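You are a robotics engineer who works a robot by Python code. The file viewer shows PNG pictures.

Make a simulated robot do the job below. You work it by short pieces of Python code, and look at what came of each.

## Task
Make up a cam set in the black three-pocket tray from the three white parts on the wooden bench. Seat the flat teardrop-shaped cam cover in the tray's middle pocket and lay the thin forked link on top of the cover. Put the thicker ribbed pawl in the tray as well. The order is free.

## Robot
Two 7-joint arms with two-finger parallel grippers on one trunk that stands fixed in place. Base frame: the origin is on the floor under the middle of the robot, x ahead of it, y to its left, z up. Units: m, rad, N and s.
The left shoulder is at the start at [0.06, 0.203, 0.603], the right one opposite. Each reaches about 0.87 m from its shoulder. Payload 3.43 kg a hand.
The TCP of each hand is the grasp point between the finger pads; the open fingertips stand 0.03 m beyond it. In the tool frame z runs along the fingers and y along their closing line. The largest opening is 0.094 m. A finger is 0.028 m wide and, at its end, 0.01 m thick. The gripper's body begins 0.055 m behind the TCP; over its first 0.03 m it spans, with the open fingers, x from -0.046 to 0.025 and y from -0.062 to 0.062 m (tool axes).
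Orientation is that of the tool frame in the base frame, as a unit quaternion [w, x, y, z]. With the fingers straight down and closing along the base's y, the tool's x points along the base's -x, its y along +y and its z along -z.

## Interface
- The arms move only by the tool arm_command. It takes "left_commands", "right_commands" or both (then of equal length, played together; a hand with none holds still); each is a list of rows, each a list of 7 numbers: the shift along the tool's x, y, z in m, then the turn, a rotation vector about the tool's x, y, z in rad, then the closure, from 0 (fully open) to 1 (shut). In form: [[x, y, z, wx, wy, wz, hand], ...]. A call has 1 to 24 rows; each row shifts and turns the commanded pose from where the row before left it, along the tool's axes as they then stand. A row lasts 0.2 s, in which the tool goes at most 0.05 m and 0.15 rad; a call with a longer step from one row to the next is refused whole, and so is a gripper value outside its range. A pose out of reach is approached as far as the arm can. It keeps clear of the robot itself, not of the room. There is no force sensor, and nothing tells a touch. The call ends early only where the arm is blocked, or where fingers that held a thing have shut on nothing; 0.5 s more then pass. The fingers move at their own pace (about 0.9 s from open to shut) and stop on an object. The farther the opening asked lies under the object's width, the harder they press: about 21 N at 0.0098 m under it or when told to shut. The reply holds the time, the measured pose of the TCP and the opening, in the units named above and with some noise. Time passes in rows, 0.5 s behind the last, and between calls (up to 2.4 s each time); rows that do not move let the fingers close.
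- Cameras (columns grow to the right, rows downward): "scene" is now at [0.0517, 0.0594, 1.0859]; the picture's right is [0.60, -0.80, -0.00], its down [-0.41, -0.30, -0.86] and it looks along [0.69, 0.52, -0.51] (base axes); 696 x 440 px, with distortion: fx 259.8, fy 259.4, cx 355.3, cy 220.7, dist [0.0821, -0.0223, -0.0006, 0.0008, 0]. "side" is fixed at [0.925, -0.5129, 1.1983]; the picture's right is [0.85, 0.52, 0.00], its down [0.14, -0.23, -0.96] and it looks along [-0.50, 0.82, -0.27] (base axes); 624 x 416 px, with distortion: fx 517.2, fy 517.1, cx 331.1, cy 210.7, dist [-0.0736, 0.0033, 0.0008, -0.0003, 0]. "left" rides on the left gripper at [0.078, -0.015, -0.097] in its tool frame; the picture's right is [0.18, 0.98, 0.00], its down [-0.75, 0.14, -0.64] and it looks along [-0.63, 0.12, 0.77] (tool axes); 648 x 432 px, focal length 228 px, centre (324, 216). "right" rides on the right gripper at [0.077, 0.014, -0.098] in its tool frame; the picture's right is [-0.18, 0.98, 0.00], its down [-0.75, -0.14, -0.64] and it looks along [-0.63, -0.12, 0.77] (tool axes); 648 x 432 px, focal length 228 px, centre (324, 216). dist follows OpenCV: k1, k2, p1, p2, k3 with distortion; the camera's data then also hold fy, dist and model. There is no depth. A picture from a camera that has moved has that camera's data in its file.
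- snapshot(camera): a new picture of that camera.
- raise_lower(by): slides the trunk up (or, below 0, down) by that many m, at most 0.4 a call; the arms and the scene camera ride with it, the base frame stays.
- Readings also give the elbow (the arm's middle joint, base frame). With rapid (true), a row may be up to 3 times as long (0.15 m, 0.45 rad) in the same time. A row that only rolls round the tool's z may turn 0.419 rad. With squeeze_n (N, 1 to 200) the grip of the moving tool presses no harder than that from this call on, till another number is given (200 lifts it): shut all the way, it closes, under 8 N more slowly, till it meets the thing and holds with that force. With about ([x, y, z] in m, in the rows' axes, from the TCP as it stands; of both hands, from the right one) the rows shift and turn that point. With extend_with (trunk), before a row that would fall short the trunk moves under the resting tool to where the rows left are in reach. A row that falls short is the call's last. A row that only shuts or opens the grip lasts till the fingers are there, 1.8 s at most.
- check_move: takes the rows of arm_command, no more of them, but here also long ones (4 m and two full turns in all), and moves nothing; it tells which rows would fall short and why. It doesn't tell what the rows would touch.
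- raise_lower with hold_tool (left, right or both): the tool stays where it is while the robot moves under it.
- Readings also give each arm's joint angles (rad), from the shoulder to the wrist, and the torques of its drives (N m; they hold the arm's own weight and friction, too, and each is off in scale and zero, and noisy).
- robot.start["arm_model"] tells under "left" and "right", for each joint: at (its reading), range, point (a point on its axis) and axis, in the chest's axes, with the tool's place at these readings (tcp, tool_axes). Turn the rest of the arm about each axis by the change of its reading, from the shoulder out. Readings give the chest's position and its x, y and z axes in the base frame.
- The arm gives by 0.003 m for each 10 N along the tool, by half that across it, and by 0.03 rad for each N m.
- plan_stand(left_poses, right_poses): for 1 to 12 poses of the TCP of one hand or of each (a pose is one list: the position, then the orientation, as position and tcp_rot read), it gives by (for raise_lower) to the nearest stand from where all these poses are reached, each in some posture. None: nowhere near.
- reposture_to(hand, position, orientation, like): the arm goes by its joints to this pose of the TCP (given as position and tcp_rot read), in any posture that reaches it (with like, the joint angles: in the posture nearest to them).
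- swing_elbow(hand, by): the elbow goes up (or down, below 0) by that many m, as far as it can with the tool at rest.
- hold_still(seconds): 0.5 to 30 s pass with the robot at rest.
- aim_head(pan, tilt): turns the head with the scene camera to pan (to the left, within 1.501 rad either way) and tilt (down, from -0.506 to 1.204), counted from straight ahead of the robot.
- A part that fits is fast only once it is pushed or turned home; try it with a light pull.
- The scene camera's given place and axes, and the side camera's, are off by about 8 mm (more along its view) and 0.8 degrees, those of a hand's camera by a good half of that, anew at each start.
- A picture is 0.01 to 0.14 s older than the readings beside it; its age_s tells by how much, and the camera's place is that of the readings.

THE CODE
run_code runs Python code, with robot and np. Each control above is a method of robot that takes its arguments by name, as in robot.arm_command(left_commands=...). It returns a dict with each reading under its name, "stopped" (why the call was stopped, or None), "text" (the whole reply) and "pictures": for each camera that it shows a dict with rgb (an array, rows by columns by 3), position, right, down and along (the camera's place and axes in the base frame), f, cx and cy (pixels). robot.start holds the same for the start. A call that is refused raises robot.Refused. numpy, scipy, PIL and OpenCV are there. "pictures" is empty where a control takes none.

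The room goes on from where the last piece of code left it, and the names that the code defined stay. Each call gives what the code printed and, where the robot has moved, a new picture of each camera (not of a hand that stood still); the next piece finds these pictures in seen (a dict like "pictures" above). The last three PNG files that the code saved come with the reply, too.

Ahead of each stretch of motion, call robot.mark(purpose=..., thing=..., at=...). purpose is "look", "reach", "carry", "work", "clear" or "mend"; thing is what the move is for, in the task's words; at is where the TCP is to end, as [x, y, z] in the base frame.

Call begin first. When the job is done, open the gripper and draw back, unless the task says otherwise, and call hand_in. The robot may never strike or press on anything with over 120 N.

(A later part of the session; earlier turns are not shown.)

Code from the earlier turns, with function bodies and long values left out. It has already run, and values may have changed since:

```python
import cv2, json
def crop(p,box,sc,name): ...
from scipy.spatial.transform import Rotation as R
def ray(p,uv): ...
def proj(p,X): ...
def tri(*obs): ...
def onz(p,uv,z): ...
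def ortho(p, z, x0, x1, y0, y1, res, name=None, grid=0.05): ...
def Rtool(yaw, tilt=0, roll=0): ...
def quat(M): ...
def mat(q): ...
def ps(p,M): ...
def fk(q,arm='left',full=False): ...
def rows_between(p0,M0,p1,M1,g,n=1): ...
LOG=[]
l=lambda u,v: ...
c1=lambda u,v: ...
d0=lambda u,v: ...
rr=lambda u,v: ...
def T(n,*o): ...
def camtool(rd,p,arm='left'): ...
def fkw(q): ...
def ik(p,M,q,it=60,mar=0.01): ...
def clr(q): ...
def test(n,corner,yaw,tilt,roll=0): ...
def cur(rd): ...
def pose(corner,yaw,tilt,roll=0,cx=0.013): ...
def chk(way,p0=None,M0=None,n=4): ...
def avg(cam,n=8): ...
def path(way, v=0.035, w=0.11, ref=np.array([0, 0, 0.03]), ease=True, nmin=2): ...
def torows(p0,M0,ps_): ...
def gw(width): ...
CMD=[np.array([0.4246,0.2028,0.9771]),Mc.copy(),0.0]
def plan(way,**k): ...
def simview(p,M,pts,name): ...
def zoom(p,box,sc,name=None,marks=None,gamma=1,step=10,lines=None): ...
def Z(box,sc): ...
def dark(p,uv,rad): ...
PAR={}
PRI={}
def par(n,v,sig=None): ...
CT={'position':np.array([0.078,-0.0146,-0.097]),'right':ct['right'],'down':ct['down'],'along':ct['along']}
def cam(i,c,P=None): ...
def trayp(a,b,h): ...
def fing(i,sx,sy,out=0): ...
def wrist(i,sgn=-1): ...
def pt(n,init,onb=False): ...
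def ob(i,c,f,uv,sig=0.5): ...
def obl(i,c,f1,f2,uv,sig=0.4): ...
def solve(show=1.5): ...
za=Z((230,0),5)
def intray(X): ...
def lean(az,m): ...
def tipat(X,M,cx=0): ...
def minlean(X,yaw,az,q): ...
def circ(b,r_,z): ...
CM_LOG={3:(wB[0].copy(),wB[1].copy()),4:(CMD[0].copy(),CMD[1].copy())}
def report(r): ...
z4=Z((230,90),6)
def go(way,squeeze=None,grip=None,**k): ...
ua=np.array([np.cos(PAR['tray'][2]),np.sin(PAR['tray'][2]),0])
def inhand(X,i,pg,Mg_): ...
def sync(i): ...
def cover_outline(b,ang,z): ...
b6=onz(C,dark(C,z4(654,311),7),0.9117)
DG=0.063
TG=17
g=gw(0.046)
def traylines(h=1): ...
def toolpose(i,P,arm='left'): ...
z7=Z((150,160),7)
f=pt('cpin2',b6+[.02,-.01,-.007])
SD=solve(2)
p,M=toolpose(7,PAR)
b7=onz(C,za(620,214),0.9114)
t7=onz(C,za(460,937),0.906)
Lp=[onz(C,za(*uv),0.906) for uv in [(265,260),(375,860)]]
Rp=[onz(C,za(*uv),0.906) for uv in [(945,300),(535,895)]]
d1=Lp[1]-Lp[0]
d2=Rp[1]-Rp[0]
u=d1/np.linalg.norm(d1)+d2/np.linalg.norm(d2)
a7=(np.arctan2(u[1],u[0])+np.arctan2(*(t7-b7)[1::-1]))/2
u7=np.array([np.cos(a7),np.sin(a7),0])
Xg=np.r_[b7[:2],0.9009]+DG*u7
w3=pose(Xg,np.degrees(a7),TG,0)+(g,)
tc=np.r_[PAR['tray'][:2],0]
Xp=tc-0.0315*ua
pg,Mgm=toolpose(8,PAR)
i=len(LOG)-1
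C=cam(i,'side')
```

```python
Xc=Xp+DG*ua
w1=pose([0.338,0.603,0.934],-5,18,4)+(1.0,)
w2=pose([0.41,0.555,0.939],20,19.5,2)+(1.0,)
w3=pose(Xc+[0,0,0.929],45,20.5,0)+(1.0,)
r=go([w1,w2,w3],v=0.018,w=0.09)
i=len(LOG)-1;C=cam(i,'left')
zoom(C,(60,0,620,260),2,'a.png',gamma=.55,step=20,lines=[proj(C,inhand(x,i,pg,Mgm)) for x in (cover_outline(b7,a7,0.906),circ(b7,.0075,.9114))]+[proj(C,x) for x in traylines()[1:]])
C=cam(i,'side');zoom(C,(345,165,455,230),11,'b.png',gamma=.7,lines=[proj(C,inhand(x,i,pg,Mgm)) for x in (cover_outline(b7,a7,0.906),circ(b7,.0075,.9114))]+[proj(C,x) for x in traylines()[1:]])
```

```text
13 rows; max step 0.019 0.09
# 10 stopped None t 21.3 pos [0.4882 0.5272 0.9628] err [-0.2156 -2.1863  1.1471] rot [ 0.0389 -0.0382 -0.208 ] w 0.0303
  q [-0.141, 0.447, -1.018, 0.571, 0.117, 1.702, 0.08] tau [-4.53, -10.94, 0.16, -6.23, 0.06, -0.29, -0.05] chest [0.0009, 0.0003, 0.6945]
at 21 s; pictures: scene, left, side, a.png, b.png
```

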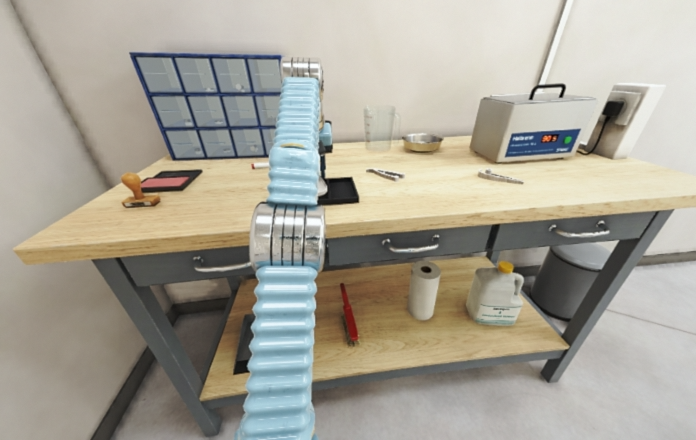

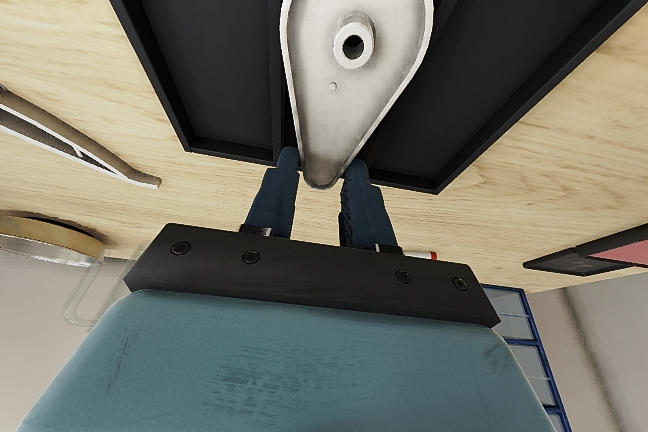

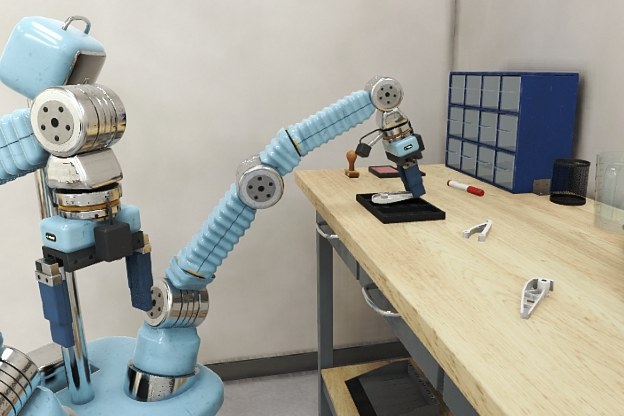

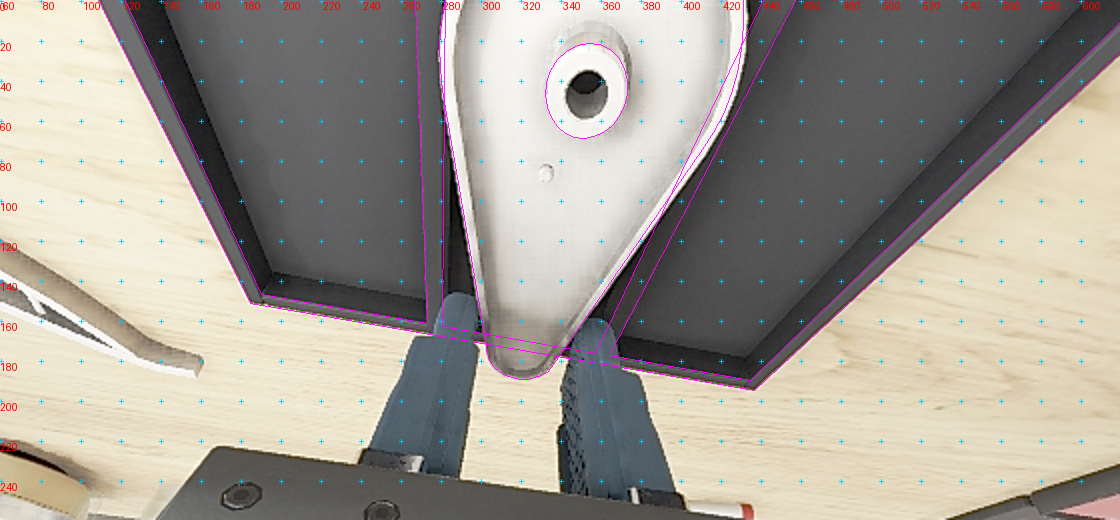

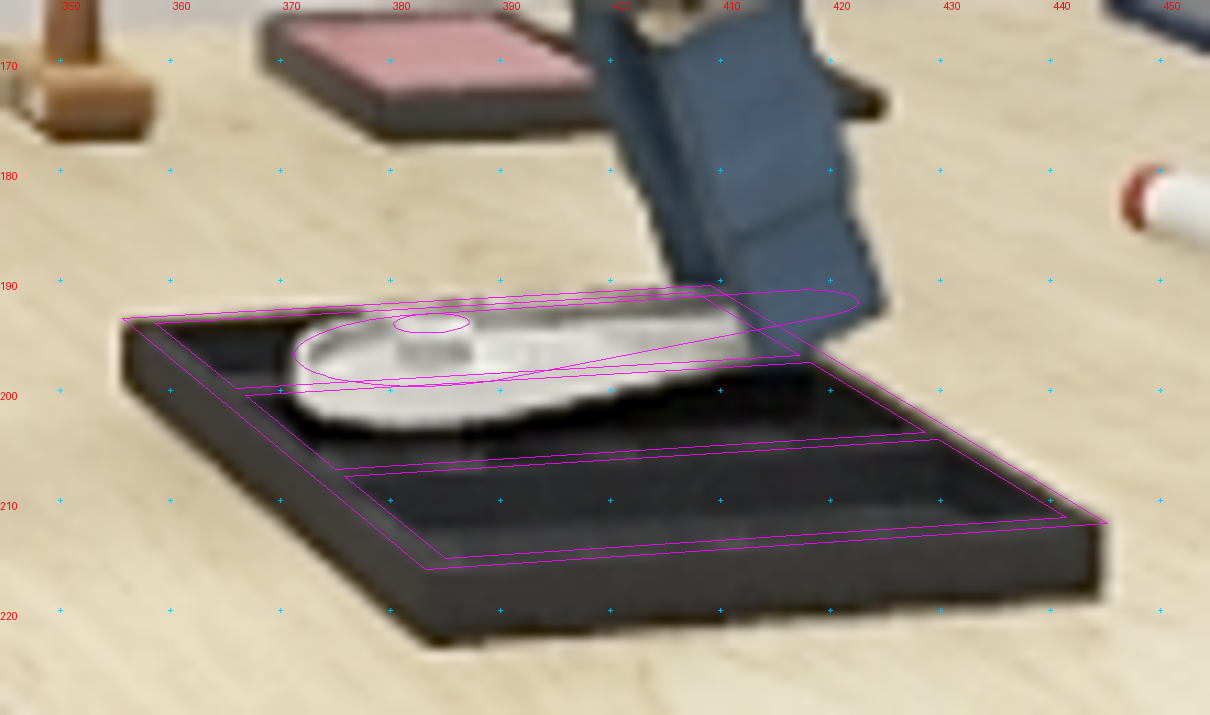

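```python
C=cam(10,'left')
zoom(C,(105,0,325,195),6,'a.png',gamma=.45)
zoom(C,(340,0,648,200),4,'b.png',gamma=.45)
zoom(C,(0,70,180,200),7,'c.png',gamma=1)
```

```text
at 21 s; pictures: a.png, b.png, c.png
```

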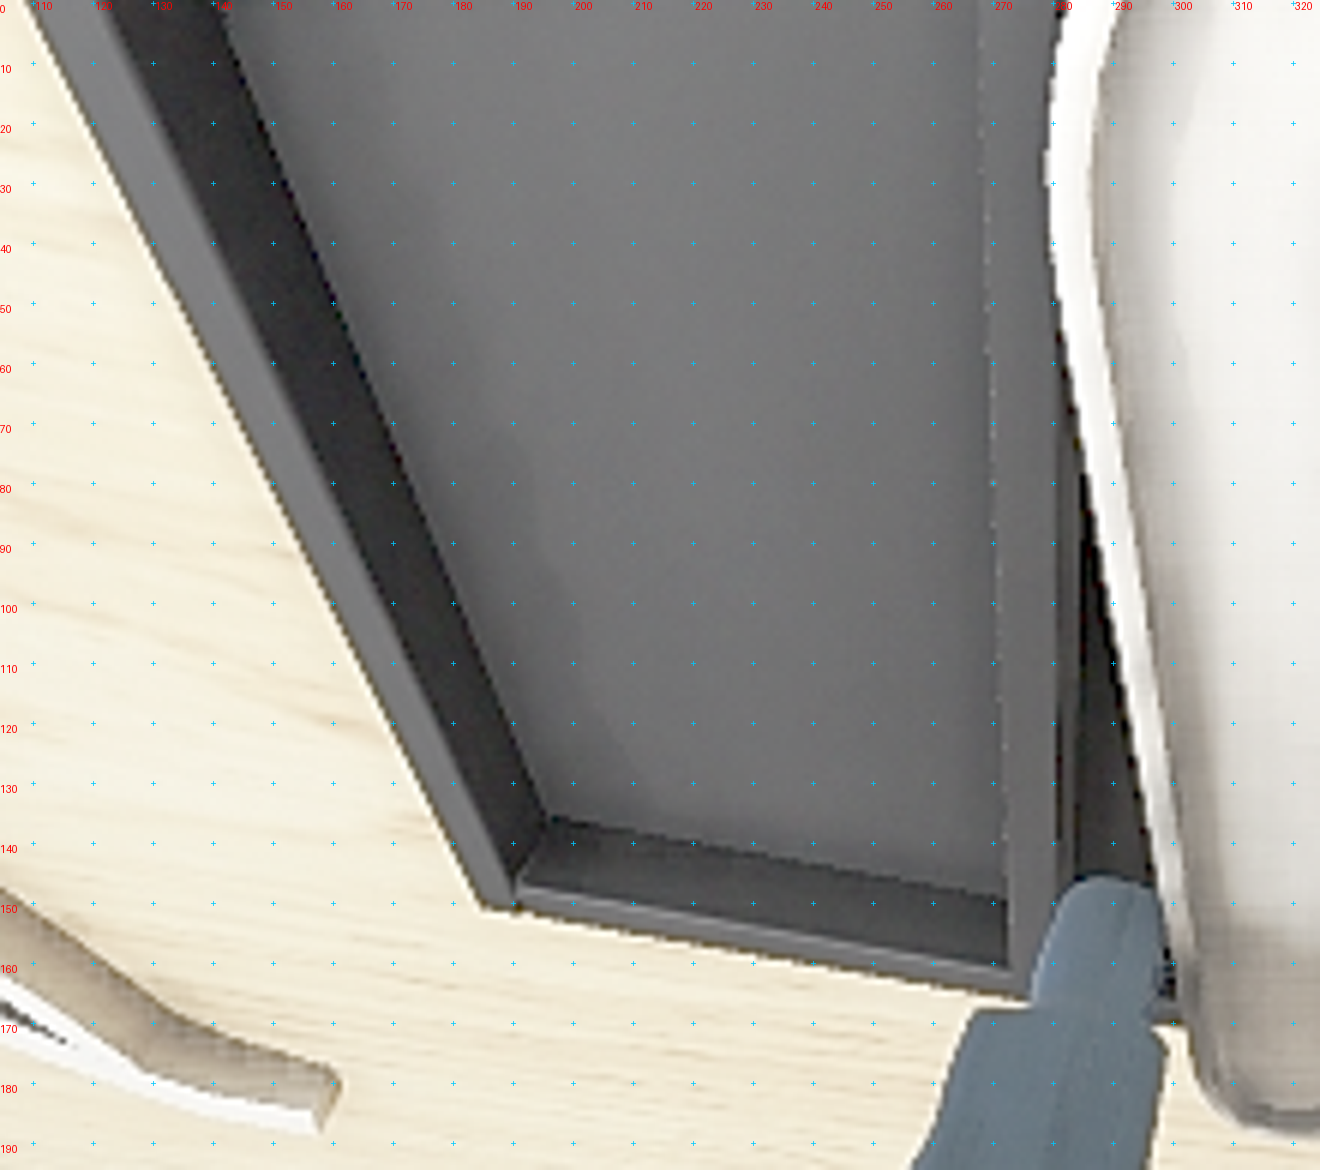

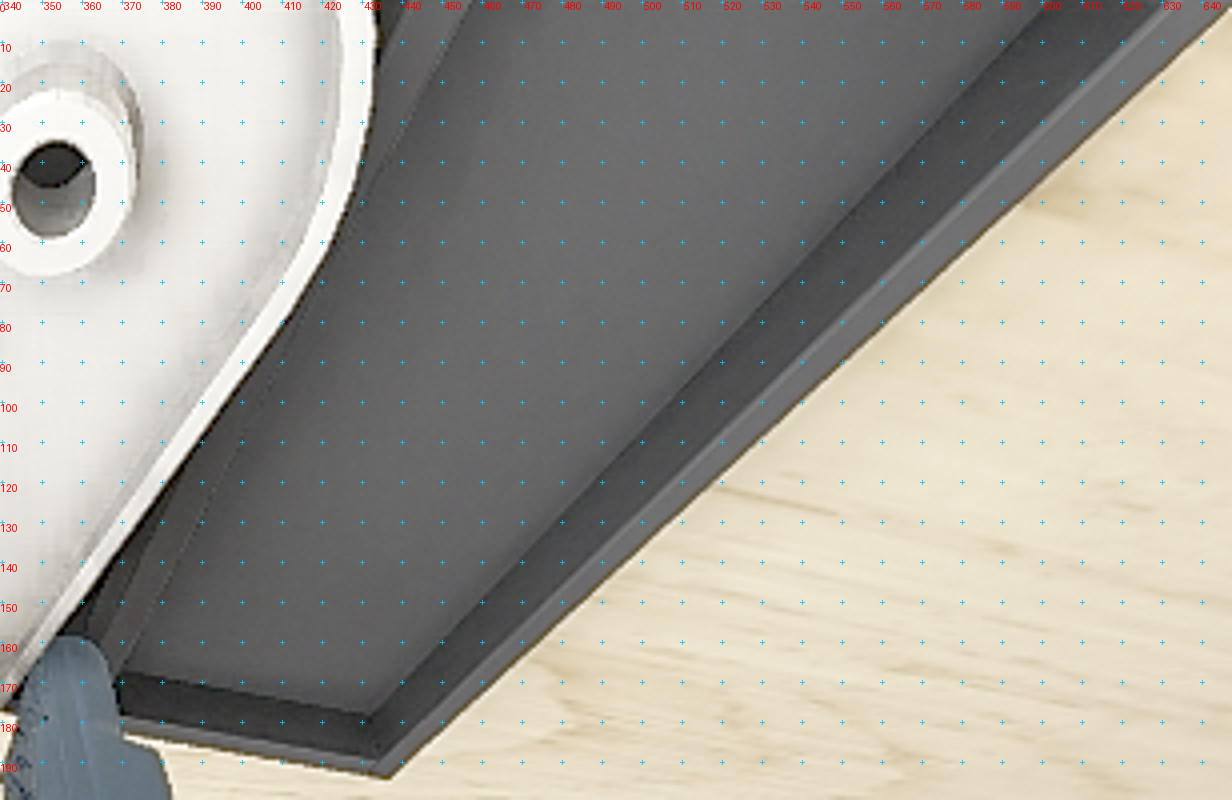

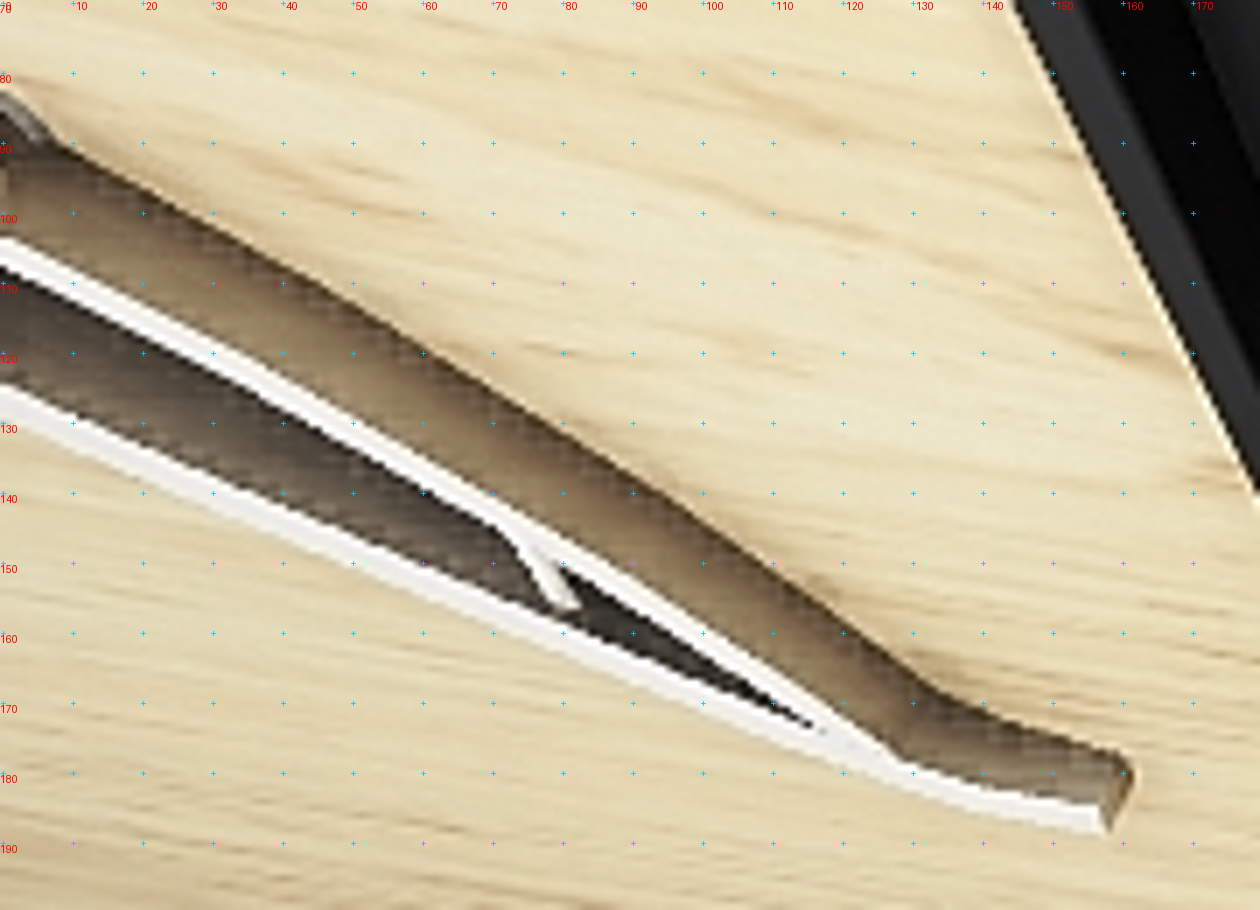

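```python
zA=Z((105,0),6);zB=Z((340,0),4)
ob(10,'left',trayp(1,-1,1),zA(478,909),.4);ob(10,'left',trayp(1,1,1),zB(390,780),.4)
obl(10,'left',trayp(-.5,-1,1),trayp(1,-1,1),zA(29,3));obl(10,'left',trayp(-.5,1,1),trayp(1,1,1),zB(1228,12))
ob(10,'left',pt('cab',0,True),(524.5,289),1.5) if False else None
SD=solve(2)
for k in ('c_left','zb','tray','n10'):print(k,PAR[k],SD[k])
C=cam(10,'left');ZB=PAR['zb'][0];zt=ZB+PAR['tray'][5]
for n,uv in [('R inner',zA(100,3)),('R corner',zA(514,882)),('div1',zA(981,10)),('div1',zA(1009,968)),('div1 in',zA(1057,450)),('div1 in',zA(1058,880)),('div2',zB(470,8)),('div2 in',zB(404,8)),('div2',zB(125,670)),('div2 in',zB(92,620)),('L inner',zB(1158,4)),('L corner',zB(378,758))]:print(n,intray(onz(C,uv,zt)))
for z in (0.002,0.003,0.004):print(z,[intray(onz(C,uv,ZB+z))[:2] for uv in (zA(217,3),zA(548,813),zB(1040,4),zB(374,713))])
# cover pose in the tool frame, from its plane at the grasp
p10,M10=toolpose(10,PAR);pg,Mgm=toolpose(8,PAR);C8=cam(8,'left')
bh=onz(C8,zB(54,190),ZB+0.0113);th=onz(C8,(320.5,188.4),ZB+0.006)
Le=[onz(C8,zA(*uv),ZB+0.006) for uv in[(1058,10),(1045,170),(1054,300),(1103,620)]];Re=[onz(C8,zB(*uv),ZB+0.006) for uv in[(375,10),(372,120),(333,245),(195,455)]]
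a8=np.arctan2(*(th-bh)[1::-1]);u8=np.array([np.cos(a8),np.sin(a8),0]);v8=np.array([-u8[1],u8[0],0]);print('len',np.linalg.norm((th-bh)[:2]),[(round((X-bh)@u8,4),round((X-bh)@v8,4)) for X in Le+Re])
print('now',p10-CMD[0],np.degrees(R.from_matrix(M10@CMD[1].T).as_rotvec()))
def clearance(p,M):
    f=lambda X:np.array([intray(x) for x in (np.atleast_2d(X)-pg)@Mgm@M.T+p])
    o=f(cover_outline(bh,a8,ZB));F=np.array([intray(p+M@np.array([a*.014,b*(.0152+.0105),.03])) for a in(1,-1) for b in(1,-1)])
    print(' cover',o.min(0),o.max(0),' fingers',F.min(0),F.max(0))
clearance(p10,M10)
```

```text
cost 32.98757058132889 268
 res 36 1 scene [187.125 207.75 ] [ 0.6415 -0.5664]
c_left [ 0.003   0.0068 -0.0021 -0.0067 -0.0044 -0.0102] [0.0003 0.0003 0.0005 0.0021 0.0018 0.0013]
zb [0.9001] [0.0005]
tray [0.4648 0.5059 0.7847 0.0677 0.1017 0.015 ] [0.0004 0.0004 0.0018 0.0002 0.0002 0.0003]
n10 [ 0.0001 -0.      0.      0.0001 -0.0001  0.0007] [0.0003 0.0004 0.0003 0.0014 0.0014 0.0014]
R inner [-0.0203 -0.0965  0.015 ]
R corner [ 0.0618 -0.0957  0.015 ]
div1 [-0.032  -0.0359  0.015 ]
div1 [ 0.0616 -0.0363  0.015 ]
div1 in [-0.0042 -0.0307  0.015 ]
div1 in [ 0.0451 -0.0303  0.015 ]
div2 [-0.0462  0.0359  0.015 ]
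div2 in [-0.045   0.0299  0.015 ]
div2 [0.0494 0.0365 0.015 ]
div2 in [0.0387 0.0266 0.015 ]
L inner [-0.0584  0.0953  0.015 ]
L corner [0.0613 0.0948 0.015 ]
0.002 [array([-0.0162, -0.0967]), array([ 0.0629, -0.0965]), array([-0.0544,  0.0961]), array([0.0624, 0.0968])]
0.003 [array([-0.0166, -0.0961]), array([ 0.0618, -0.0958]), array([-0.0546,  0.0953]), array([0.0613, 0.096 ])]
0.004 [array([-0.0171, -0.0954]), array([ 0.0608, -0.0952]), array([-0.0547,  0.0945]), array([0.0603, 0.0951])]
len 0.08945425463695215 [(np.float64(-0.0069), np.float64(-0.0275)), (np.float64(0.0008), np.float64(-0.0284)), (np.float64(0.0079), np.float64(-0.0279)), (np.float64(0.0298), np.float64(-0.0241)), (np.float64(-0.0154), np.float64(0.0236)), (np.float64(-0.0085), np.float64(0.0274)), (np.float64(0.0016), np.float64(0.0291)), (np.float64(0.0257), np.float64(0.0244))]
now [-0.0003 -0.0012  0.0005] [ 0.0443 -0.0442 -0.1698]
 cover [-0.0591 -0.0287  0.0228] [0.0587 0.0273 0.0303]  fingers [ 0.0296 -0.0265  0.029 ] [0.0559 0.025  0.0389]
at 21 s; pictures: none, as the robot has not moved
```

```python
tc=np.r_[PAR['tray'][:2],0];ta=PAR['tray'][2];ua=np.array([np.cos(ta),np.sin(ta),0]);ub=np.array([-ua[1],ua[0],0])
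CMD[0]=p10.copy();CMD[1]=R.from_rotvec([0,0,np.radians(-0.22)]).as_matrix()@CMD[1]
Rz=lambda a:R.from_rotvec([0,0,a]).as_matrix()
def placed(dz,up):
    # cover's boss foot goes to the pocket; 'up' tips the narrow end up about the wide end
    foot=np.r_[bh[:2],ZB];goal=tc-0.031*ua-0.0002*ub+[0,0,ZB+0.003+dz]
    Q=lean(np.degrees(ta),up)@Rz(ta-a8)
    return goal+Q@(pg-foot),Q@Mgm
for a in ((0.013,2.3),(0.0004,0)):clearance(*placed(*a))
r=go([placed(0.013,2.3)+(1.0,),placed(0.0004,0)+(1.0,)],v=0.004)
i=len(LOG)-1;C=cam(i,'left')
zoom(C,(230,0,480,245),5,'a.png',gamma=.5,lines=[proj(C,inhand(x,i,pg,Mgm)) for x in (cover_outline(bh,a8,0.906),circ(bh,.0075,.9114))]+[proj(C,x) for x in traylines()[3:4]])
C=cam(i,'side');zoom(C,(345,165,455,230),11,'b.png',gamma=.7,lines=[proj(C,inhand(x,i,pg,Mgm)) for x in (cover_outline(bh,a8,0.906),circ(bh,.0075,.9114))])
clearance(*toolpose(i,PAR))
```

```text
cover [-0.0584 -0.0282  0.0149] [0.0595 0.0278 0.0196]  fingers [ 0.0297 -0.0281  0.019 ] [0.0576 0.0239 0.0283]
 cover [-0.0584 -0.0282  0.0034] [0.0596 0.0278 0.0034]  fingers [ 0.0298 -0.0281  0.0039] [0.058  0.0239 0.0122]
8 rows; max step 0.0039 0.012
# 11 stopped None t 23.2 pos [0.4897 0.5296 0.9364] err [-1.2579  0.1265 -0.5135] rot [ 0.1138 -0.068  -0.0026] w 0.0303
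  q [-0.129, 0.452, -1.0, 0.639, 0.124, 1.688, 0.054] tau [-5.32, -12.18, -0.42, -5.99, -0.09, -0.39, 0.03] chest [0.0009, 0.0004, 0.6945]
 cover [-0.0589 -0.0275  0.0028] [0.0592 0.0285 0.0031]  fingers [ 0.0294 -0.0275  0.0036] [0.0575 0.0246 0.0119]
at 23 s; pictures: scene, left, side, a.png, b.png
```

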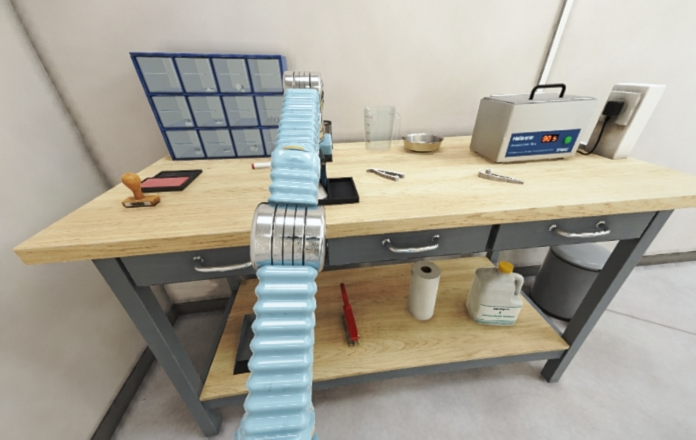

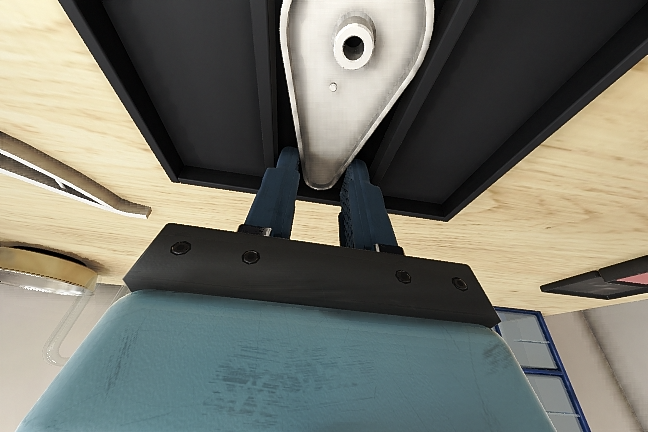

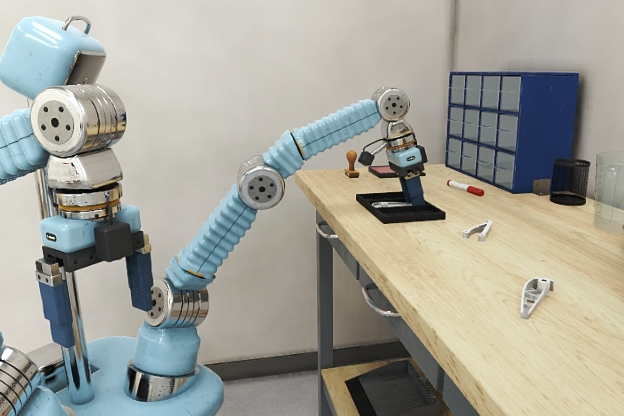

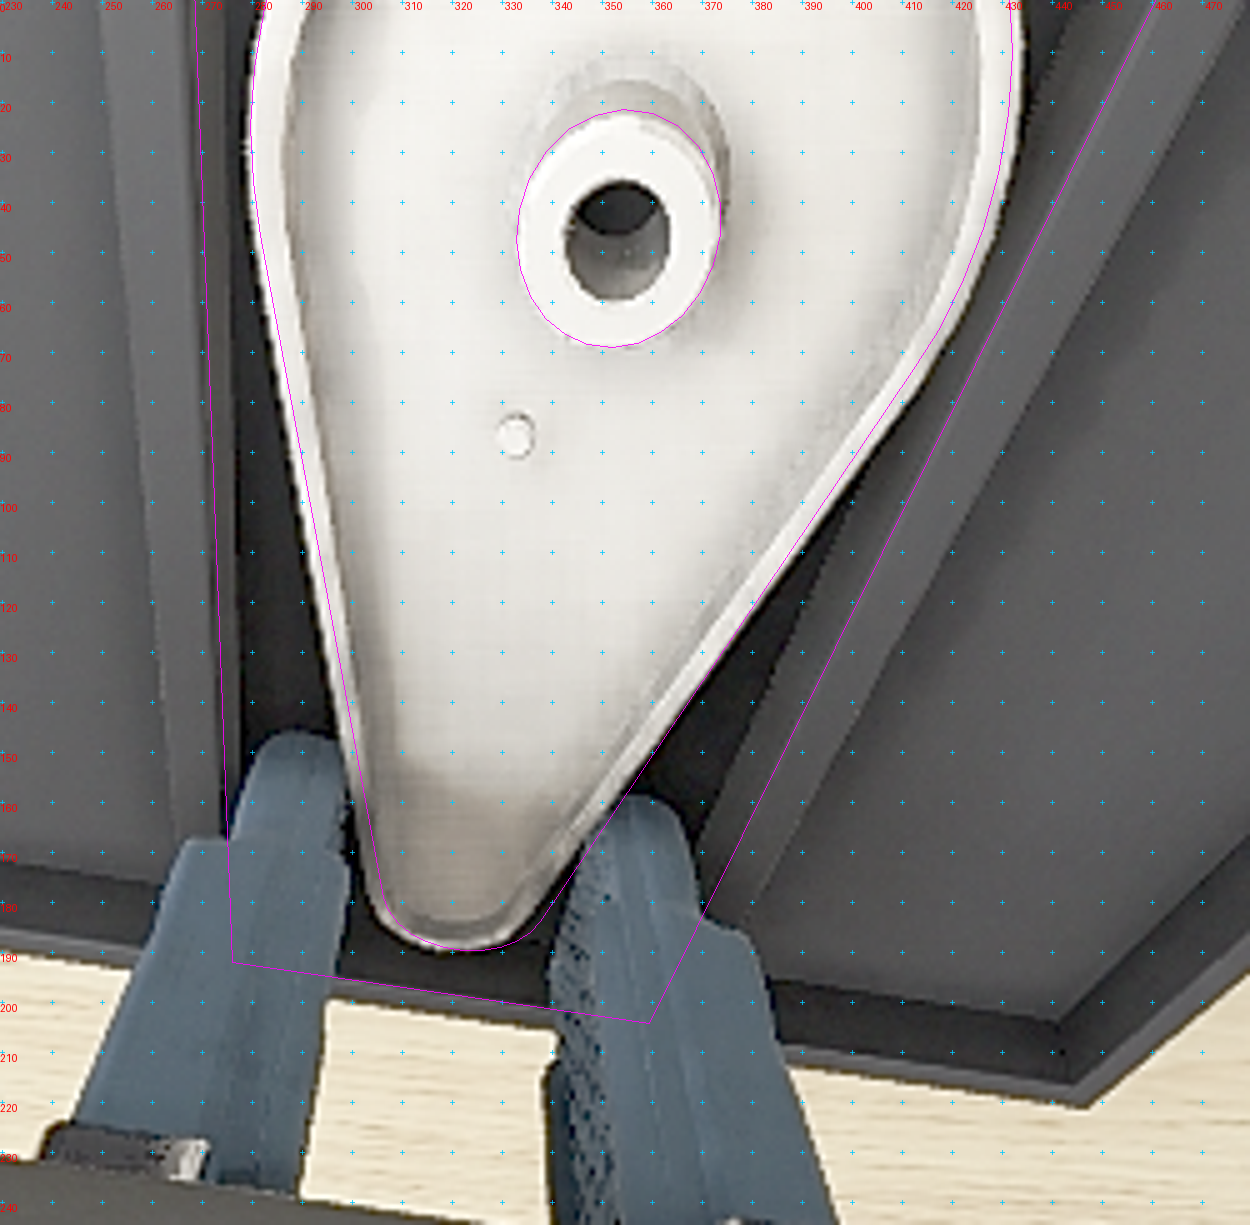

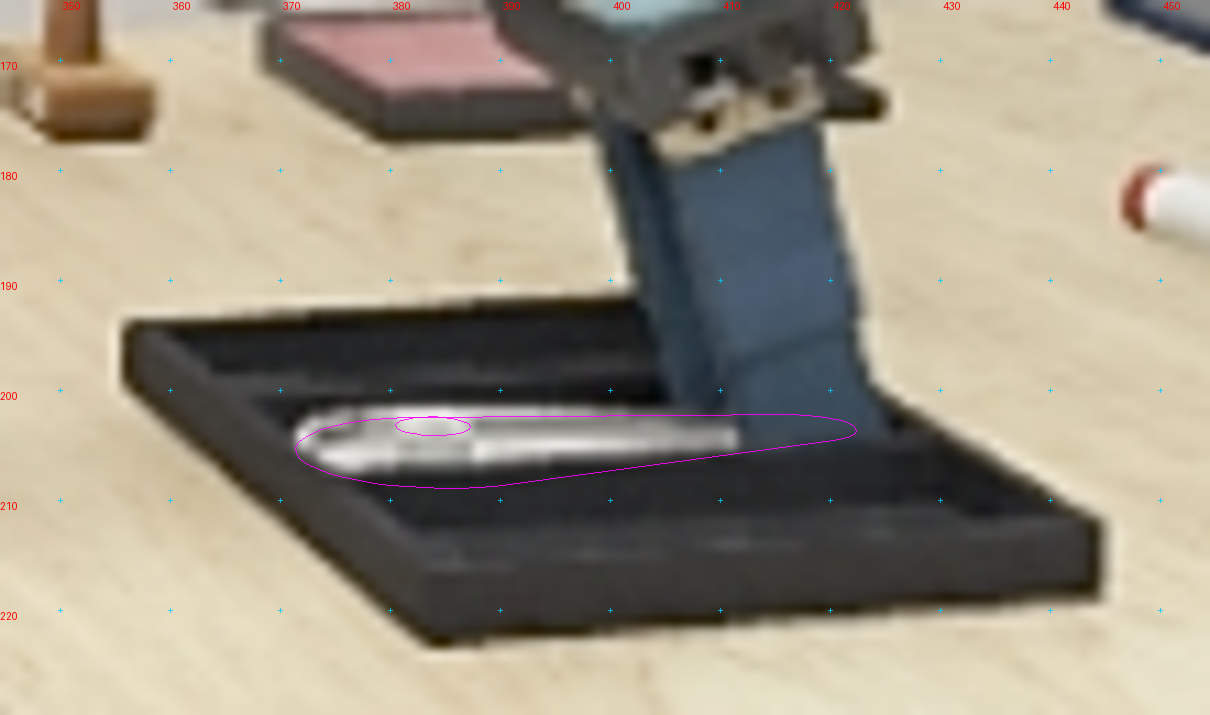

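```python
Cs=cam(11,'side');Cc=cam(1,'scene');Cr=cam(1,'right');zp=Z((505,268),16)
print('boss',PAR['pboss'])
for n,uv in [('tipL',(255,808)),('tipR',(375,822)),('far base',(640,470)),('hook base',(768,368))]:print(n,onz(Cs,zp(*uv),ZB))
for uv in [(160,303),(450,262),(630,243),(780,233),(915,240)]:print('r base',onz(Cr,rr(*uv),ZB))
for uv in [(890,162),(950,177),(1050,193),(1160,206)]:print('c base',onz(Cc,c1(*uv),ZB))
print('cleaner',onz(Cc,(497,163),ZB),onz(Cc,(566,158),ZB),'bowl',onz(Cc,(424,153),ZB))
def up(corner,yaw,tilt,roll=0): return pose(corner,yaw+180,-tilt,-roll,cx=-0.014)
def chk(way,n=3):
    p0,M0=CMD[0],CMD[1];rows=[]
    for w_ in way:
        rows+=rows_between(p0,M0,w_[0],w_[1],CMD[2],n);p0,M0=w_[0],w_[1]
    return robot.check_move(left_commands=rows)['text']
cn=CMD[0]+CMD[1]@[.013,0,.03]
a1=pose(cn+[-.002,-.002,.025],45,21)
a2=tipat([0.60,0.40,0.965],lean(20,42)@Rtool(105))
Xb=tc+0.04*ua-0.07*ub
for ps in (-15,-10,-5,0):
  for th_ in (66,68):
    way=[a1,a2,up([0.755,0.2,0.945],ps,th_),up([0.836,0.193,0.9155],ps,th_),up([0.70,0.33,0.925],ps-20,th_),up(Xb+[0,0,.94],ps-38,th_),up(Xb+[0,0,.919],ps-38,th_)]
    print(ps,th_,chk(way))
```

```text
boss [0.8313 0.1929 0.9218]
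tipL [0.8217 0.1038 0.9001]
tipR [0.8304 0.1062 0.9001]
far base [0.8364 0.1856 0.9001]
hook base [0.8424 0.2139 0.9001]
r base [0.8217 0.105  0.9001]
r base [0.8109 0.1428 0.9001]
r base [0.8074 0.1667 0.9001]
r base [0.807  0.1875 0.9001]
r base [0.8139 0.21   0.9001]
c base [0.8195 0.2097 0.9001]
c base [0.8148 0.1825 0.9001]
c base [0.8184 0.1424 0.9001]
c base [0.8277 0.102  0.9001]
cleaner [0.9714 0.1957 0.9001] [1.1336 0.0341 0.9001] bowl [0.9526 0.4331 0.9001]
-15 66 left hand would fall short: row 18, 19 (row 18: the arm is stretched; short by 0.023 m and 0.035 rad; another posture of the arm reaches the last pose; with extend_with the robot looks for a place from which the rows are in reach)
-15 68 left hand would fall short: row 18 (row 18: the arm is stretched; short by 0.012 m and 0.017 rad; another posture of the arm reaches the last pose; with extend_with the robot looks for a place from which the rows are in reach)
-10 66 every row is in reach
-10 68 every row is in reach
-5 66 every row is in reach
-5 68 every row is in reach
0 66 every row is in reach
0 68 every row is in reach
at 23 s; pictures: scene, side
```

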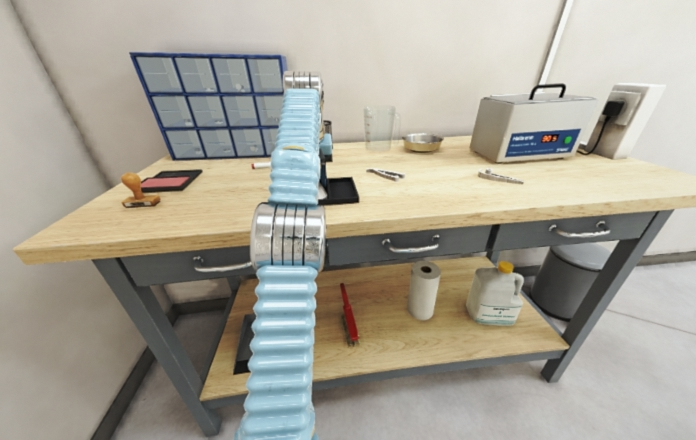

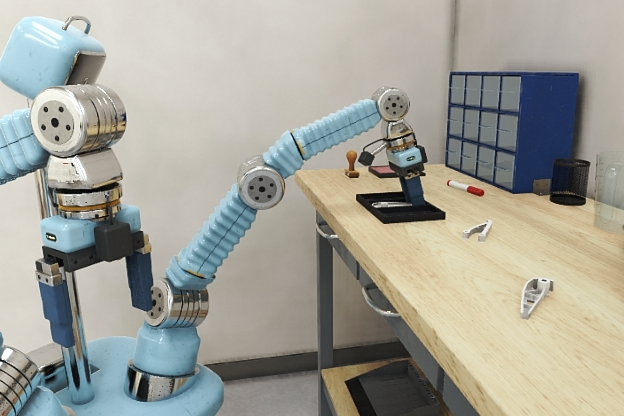

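```python
def handpts(w):
    F=[[a*.014,b*(w/2+c),.03] for a in(1,-1) for b in(1,-1) for c in(0,.0105)]
    B=[[a*.016,b*(w/2+c),.004] for a in(1,-1) for b in(1,-1) for c in(0,.016)]
    B+=[[a*.025,b*.062,z] for a in(1,-1) for b in(1,-1) for z in(-.055,-.1)]+[[-.046,b*.022,z] for b in(1,0,-1) for z in(-.055,-.095)]
    B+=[[x,-.015+b*.016,z] for x,z in((.088,-.088),(.102,-.105),(.09,-.125)) for b in(1,-1)]
    return np.array(F),np.array(B)
NS=np.array([0.7071,0.7071,0]);SE=0.53
def sim(ps_,q=None,verbose=False):
    q=np.array(LOG[-1][0]['left_joint angles']) if q is None else q;out=[]
    for p,M,g_ in ps_:
        q,e=ik(p-[.002,.001,-.0015],M,q,it=100,mar=0.003);F,B=handpts(0.094*(1-g_))
        out.append([e,clr(q),(F@M.T+p)[:,2].min(),(B@M.T+p)[:,2].min()])
        if verbose:print(q.round(2),np.round(out[-1],3))
    out=np.array(out);print('ik err %.4f arm clr %.3f finger z %.3f body z %.3f'%(out[:,0].max(),*out[:,1:].min(0)),q.round(2));return q
for uv in [(14,249),(400,216),(600,201)]:print(onz(Cc,uv,ZB)@NS)
g0=gw(0.035)
a1=pose(cn+[-.002,-.002,.022],45,20.5)+(g0,)
a2=tipat([0.60,0.40,0.965],lean(20,42)@Rtool(105))+(g0,)
a3=up([0.757,0.198,0.945],-4,67)+(g0,)
ps_,rows=plan([a1,a2,a3],v=0.03,w=0.145);q=sim(ps_,verbose=True)
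way=[a3,up([0.836,0.193,0.9155],-4,67)+(g0,),up([0.70,0.33,0.925],-24,67)+(g0,),up(Xb+[0,0,.94],-42,67)+(g0,),up(Xb+[0,0,.919],-42,67)+(g0,)]
q=sim(path(way),q,True)
```

```text
0.5298970948494747
0.5413340890707213
0.5384504822441698
21 rows; max step 0.0259 0.142
[-0.14  0.45 -1.01  0.59  0.12  1.7   0.08] [0.    0.159 0.922 0.946]
[-0.18  0.42 -1.02  0.62  0.12  1.67  0.19] [0.    0.169 0.93  0.954]
[-0.23  0.4  -1.04  0.64  0.14  1.64  0.33] [0.    0.178 0.935 0.957]
[-0.3   0.38 -1.06  0.69  0.15  1.59  0.49] [0.    0.189 0.939 0.96 ]
[-0.39  0.36 -1.08  0.75  0.14  1.52  0.66] [0.    0.2   0.942 0.962]
[-0.49  0.35 -1.11  0.81  0.12  1.44  0.83] [0.    0.211 0.944 0.963]
[-0.59  0.35 -1.15  0.88  0.1   1.35  1.01] [0.    0.216 0.945 0.963]
[-0.69  0.35 -1.19  0.94  0.08  1.26  1.19] [0.    0.219 0.945 0.963]
[-0.79  0.36 -1.24  1.    0.06  1.17  1.36] [0.    0.22  0.946 0.962]
[-0.82  0.39 -1.25  1.02  0.09  1.12  1.51] [0.    0.219 0.946 0.962]
[-0.79  0.41 -1.23  1.    0.17  1.11  1.62] [0.    0.216 0.944 0.959]
[-0.77  0.43 -1.22  0.99  0.24  1.09  1.73] [0.    0.212 0.943 0.958]
[-0.77  0.45 -1.21  1.    0.31  1.06  1.84] [0.    0.208 0.942 0.956]
[-0.77  0.47 -1.2   1.01  0.37  1.01  1.96] [0.    0.204 0.942 0.955]
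[-0.77  0.49 -1.19  1.02  0.43  0.95  2.07] [0.    0.198 0.942 0.954]
[-0.78  0.51 -1.19  1.04  0.49  0.88  2.18] [0.    0.191 0.942 0.953]
[-0.79  0.54 -1.18  1.06  0.55  0.8   2.29] [0.    0.183 0.942 0.953]
[-0.8   0.57 -1.18  1.08  0.61  0.72  2.4 ] [0.    0.173 0.943 0.953]
[-0.81  0.61 -1.17  1.09  0.67  0.64  2.5 ] [0.    0.163 0.944 0.953]
[-0.82  0.65 -1.17  1.09  0.71  0.58  2.58] [0.    0.154 0.945 0.95 ]
[-0.82  0.66 -1.17  1.09  0.74  0.55  2.62] [0.    0.15  0.945 0.949]
ik err 0.0001 arm clr 0.150 finger z 0.922 body z 0.946 [-0.82  0.66 -1.17  1.09  0.74  0.55  2.62]
[-0.72  0.74 -1.13  0.97  0.77  0.58  2.65] [0.    0.138 0.936 0.94 ]
[-0.56  0.86 -1.09  0.74  0.81  0.65  2.72] [0.    0.113 0.922 0.926]
[-0.48  0.92 -1.09  0.6   0.82  0.69  2.77] [0.    0.099 0.916 0.919]
[-0.47  0.87 -1.02  0.67  0.86  0.69  2.63] [0.    0.102 0.916 0.92 ]
[-0.48  0.76 -0.94  0.81  0.9   0.67  2.44] [0.    0.109 0.917 0.921]
[-0.46  0.64 -0.87  0.95  0.93  0.69  2.26] [0.    0.117 0.919 0.923]
[-0.42  0.52 -0.82  1.05  0.96  0.74  2.11] [0.    0.124 0.921 0.925]
[-0.36  0.44 -0.79  1.11  0.98  0.83  1.99] [0.    0.128 0.923 0.927]
[-0.29  0.39 -0.77  1.13  1.    0.93  1.91] [0.    0.13  0.925 0.929]
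[-0.22  0.34 -0.77  1.13  1.02  1.04  1.84] [0.    0.132 0.928 0.932]
[-0.14  0.31 -0.77  1.12  1.04  1.17  1.78] [0.    0.133 0.931 0.935]
[-0.04  0.3  -0.77  1.08  1.08  1.32  1.73] [0.    0.133 0.934 0.938]
[ 0.08  0.31 -0.78  1.01  1.13  1.47  1.7 ] [0.    0.13  0.937 0.94 ]
[ 0.19  0.35 -0.77  0.92  1.2   1.61  1.68] [0.    0.124 0.939 0.942]
[ 0.29  0.39 -0.76  0.82  1.26  1.72  1.68] [0.    0.113 0.94  0.944]
[ 0.31  0.4  -0.75  0.82  1.27  1.74  1.66] [0.    0.108 0.934 0.937]
[ 0.29  0.39 -0.76  0.9   1.25  1.71  1.61] [0.    0.108 0.919 0.923]
ik err 0.0001 arm clr 0.099 finger z 0.916 body z 0.919 [ 0.29  0.39 -0.76  0.9   1.25  1.71  1.61]
at 23 s; pictures: none, as the robot has not moved
```

```python
def go(way,squeeze=None,grip=None,first=None,**k):
    if first is not None: CMD[2]=first
    ps_,rows=plan(way,**k)
    if first is not None: rows=[[0,0,0,0,0,0,float(first)]]+rows
    if grip is not None: rows+= [[0,0,0,0,0,0,rows[-1][6]],[0,0,0,0,0,0,float(grip)]]
    c=robot.check_move(left_commands=rows)['text']
    if 'every row' not in c: raise Exception(c)
    sim(ps_)
    kw={} if squeeze is None else {'squeeze_n':squeeze}
    r=robot.arm_command(left_commands=rows,**kw)
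    CMD[0],CMD[1],_=ps_[-1];CMD[2]=rows[-1][6]
    report(r);return r
a1=pose(cn+[-.001,-.001,.026],45,20.7)+(g0,)
robot.mark(purpose="clear",thing="cam cover",at=[float(x) for x in a1[0]])
r=go([a1],first=g0,v=0.01)
if not r['stopped']:
    robot.mark(purpose="reach",thing="ribbed pawl",at=[float(x) for x in up([0.836,0.193,0.9155],-4,67)[0]])
    r=go([a2,a3],v=0.03,w=0.145)
C=cam(12,'left');zoom(C,(60,0,620,260),2,'a.png',gamma=.55,step=20)
C=cam(13,'left');zoom(C,(240,90,480,240),5,'b.png')
```

```text
5 rows; max step 0.0073 0.02
ik err 0.0001 arm clr 0.152 finger z 0.908 body z 0.932 [-0.14  0.45 -1.01  0.56  0.12  1.7   0.09]
# 12 stopped None t 25.0 pos [0.4875 0.5263 0.963 ] err [-0.9166 -0.6672 -0.0878] rot [-0.2188  0.2771  0.0592] w 0.0353
  q [-0.134, 0.449, -1.007, 0.562, 0.112, 1.709, 0.086] tau [-4.42, -10.99, 0.19, -6.28, 0.08, -0.34, -0.07] chest [0.0009, 0.0004, 0.6945]
20 rows; max step 0.0262 0.143
ik err 0.0001 arm clr 0.150 finger z 0.932 body z 0.949 [-0.82  0.66 -1.17  1.09  0.74  0.55  2.62]
# 13 stopped None t 30.2 pos [0.7322 0.201  0.9686] err [-2.709   1.4552 -1.009 ] rot [0.1208 0.1883 0.0881] w 0.0353
  q [-0.817, 0.642, -1.136, 1.103, 0.684, 0.539, 2.646] tau [-5.63, -11.27, -0.89, -7.83, 0.33, -0.88, -0.06] chest [0.0024, 0.0002, 0.6937]
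at 30 s; pictures: scene, left, side, a.png, b.png
```

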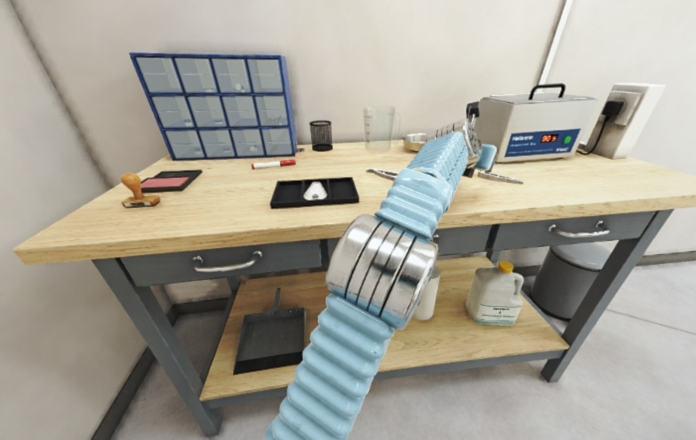

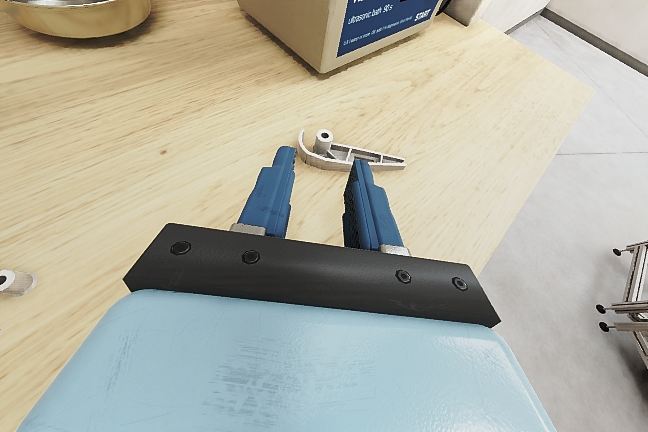

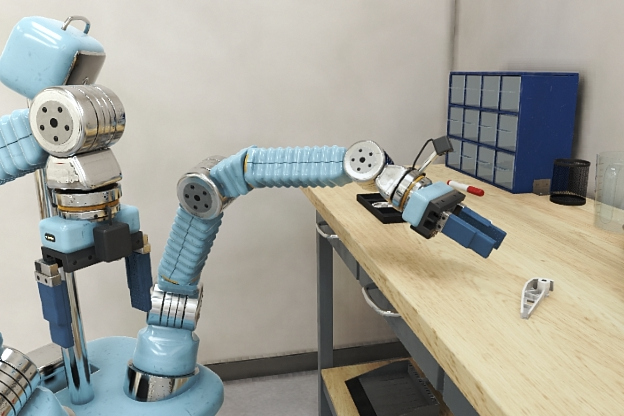

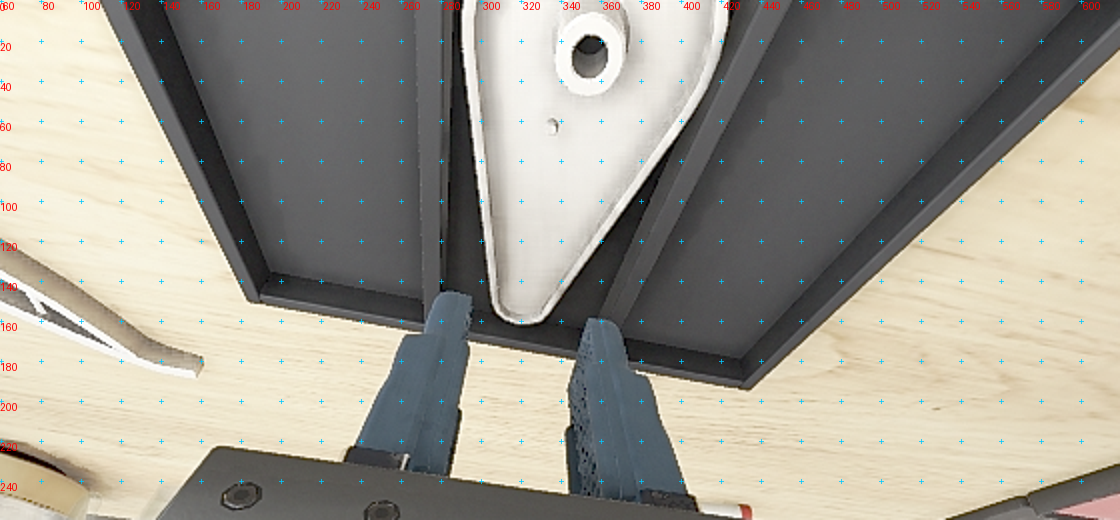

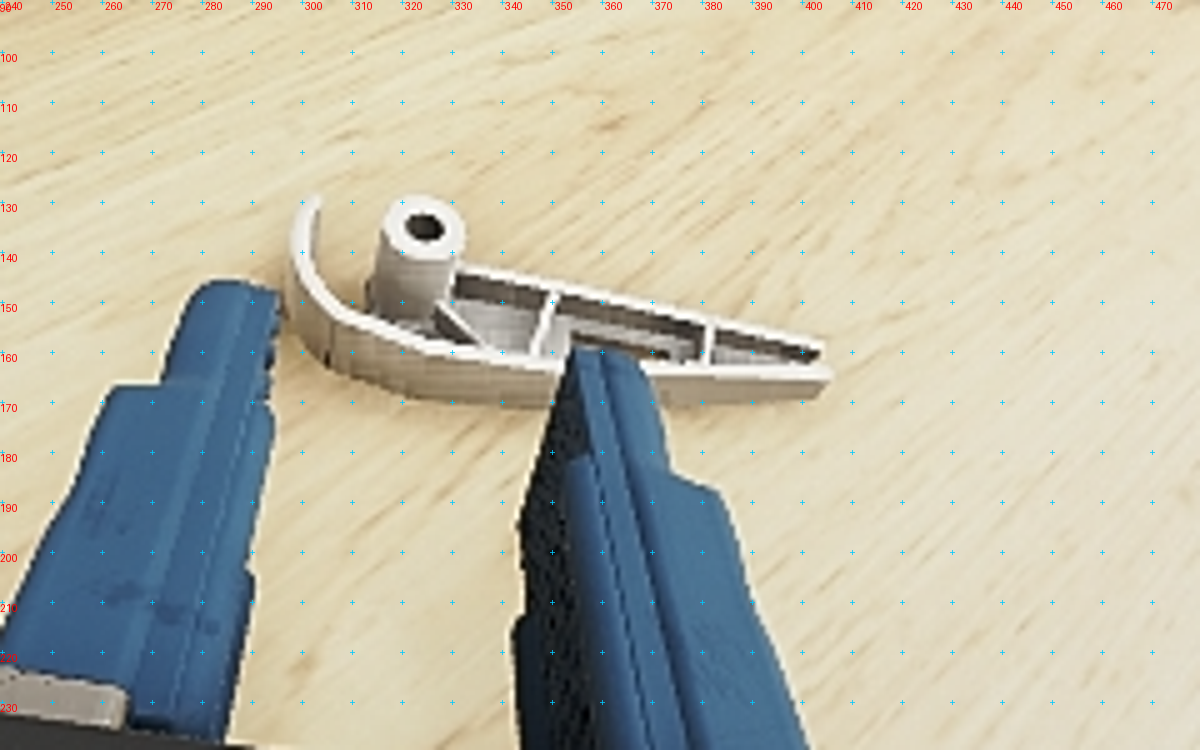

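```python
C=cam(13,'left');zoom(C,(285,115,415,180),10,'a.png',marks=proj(C,PAR['pboss']))
C=cam(13,'side');p,M=toolpose(13,PAR);F,B=handpts(0.0353)
zoom(C,(390,130,570,330),6,'b.png',marks=proj(C,np.r_[F,B]@M.T+p),gamma=.8)
print(p-CMD[0],LOG[13][1]['left']['position']-M@CT['position']-CMD[0])
```

```text
[-0.0017  0.0005 -0.0005] [-0.0024 -0.0001 -0.0006]
at 30 s; pictures: a.png, b.png
```

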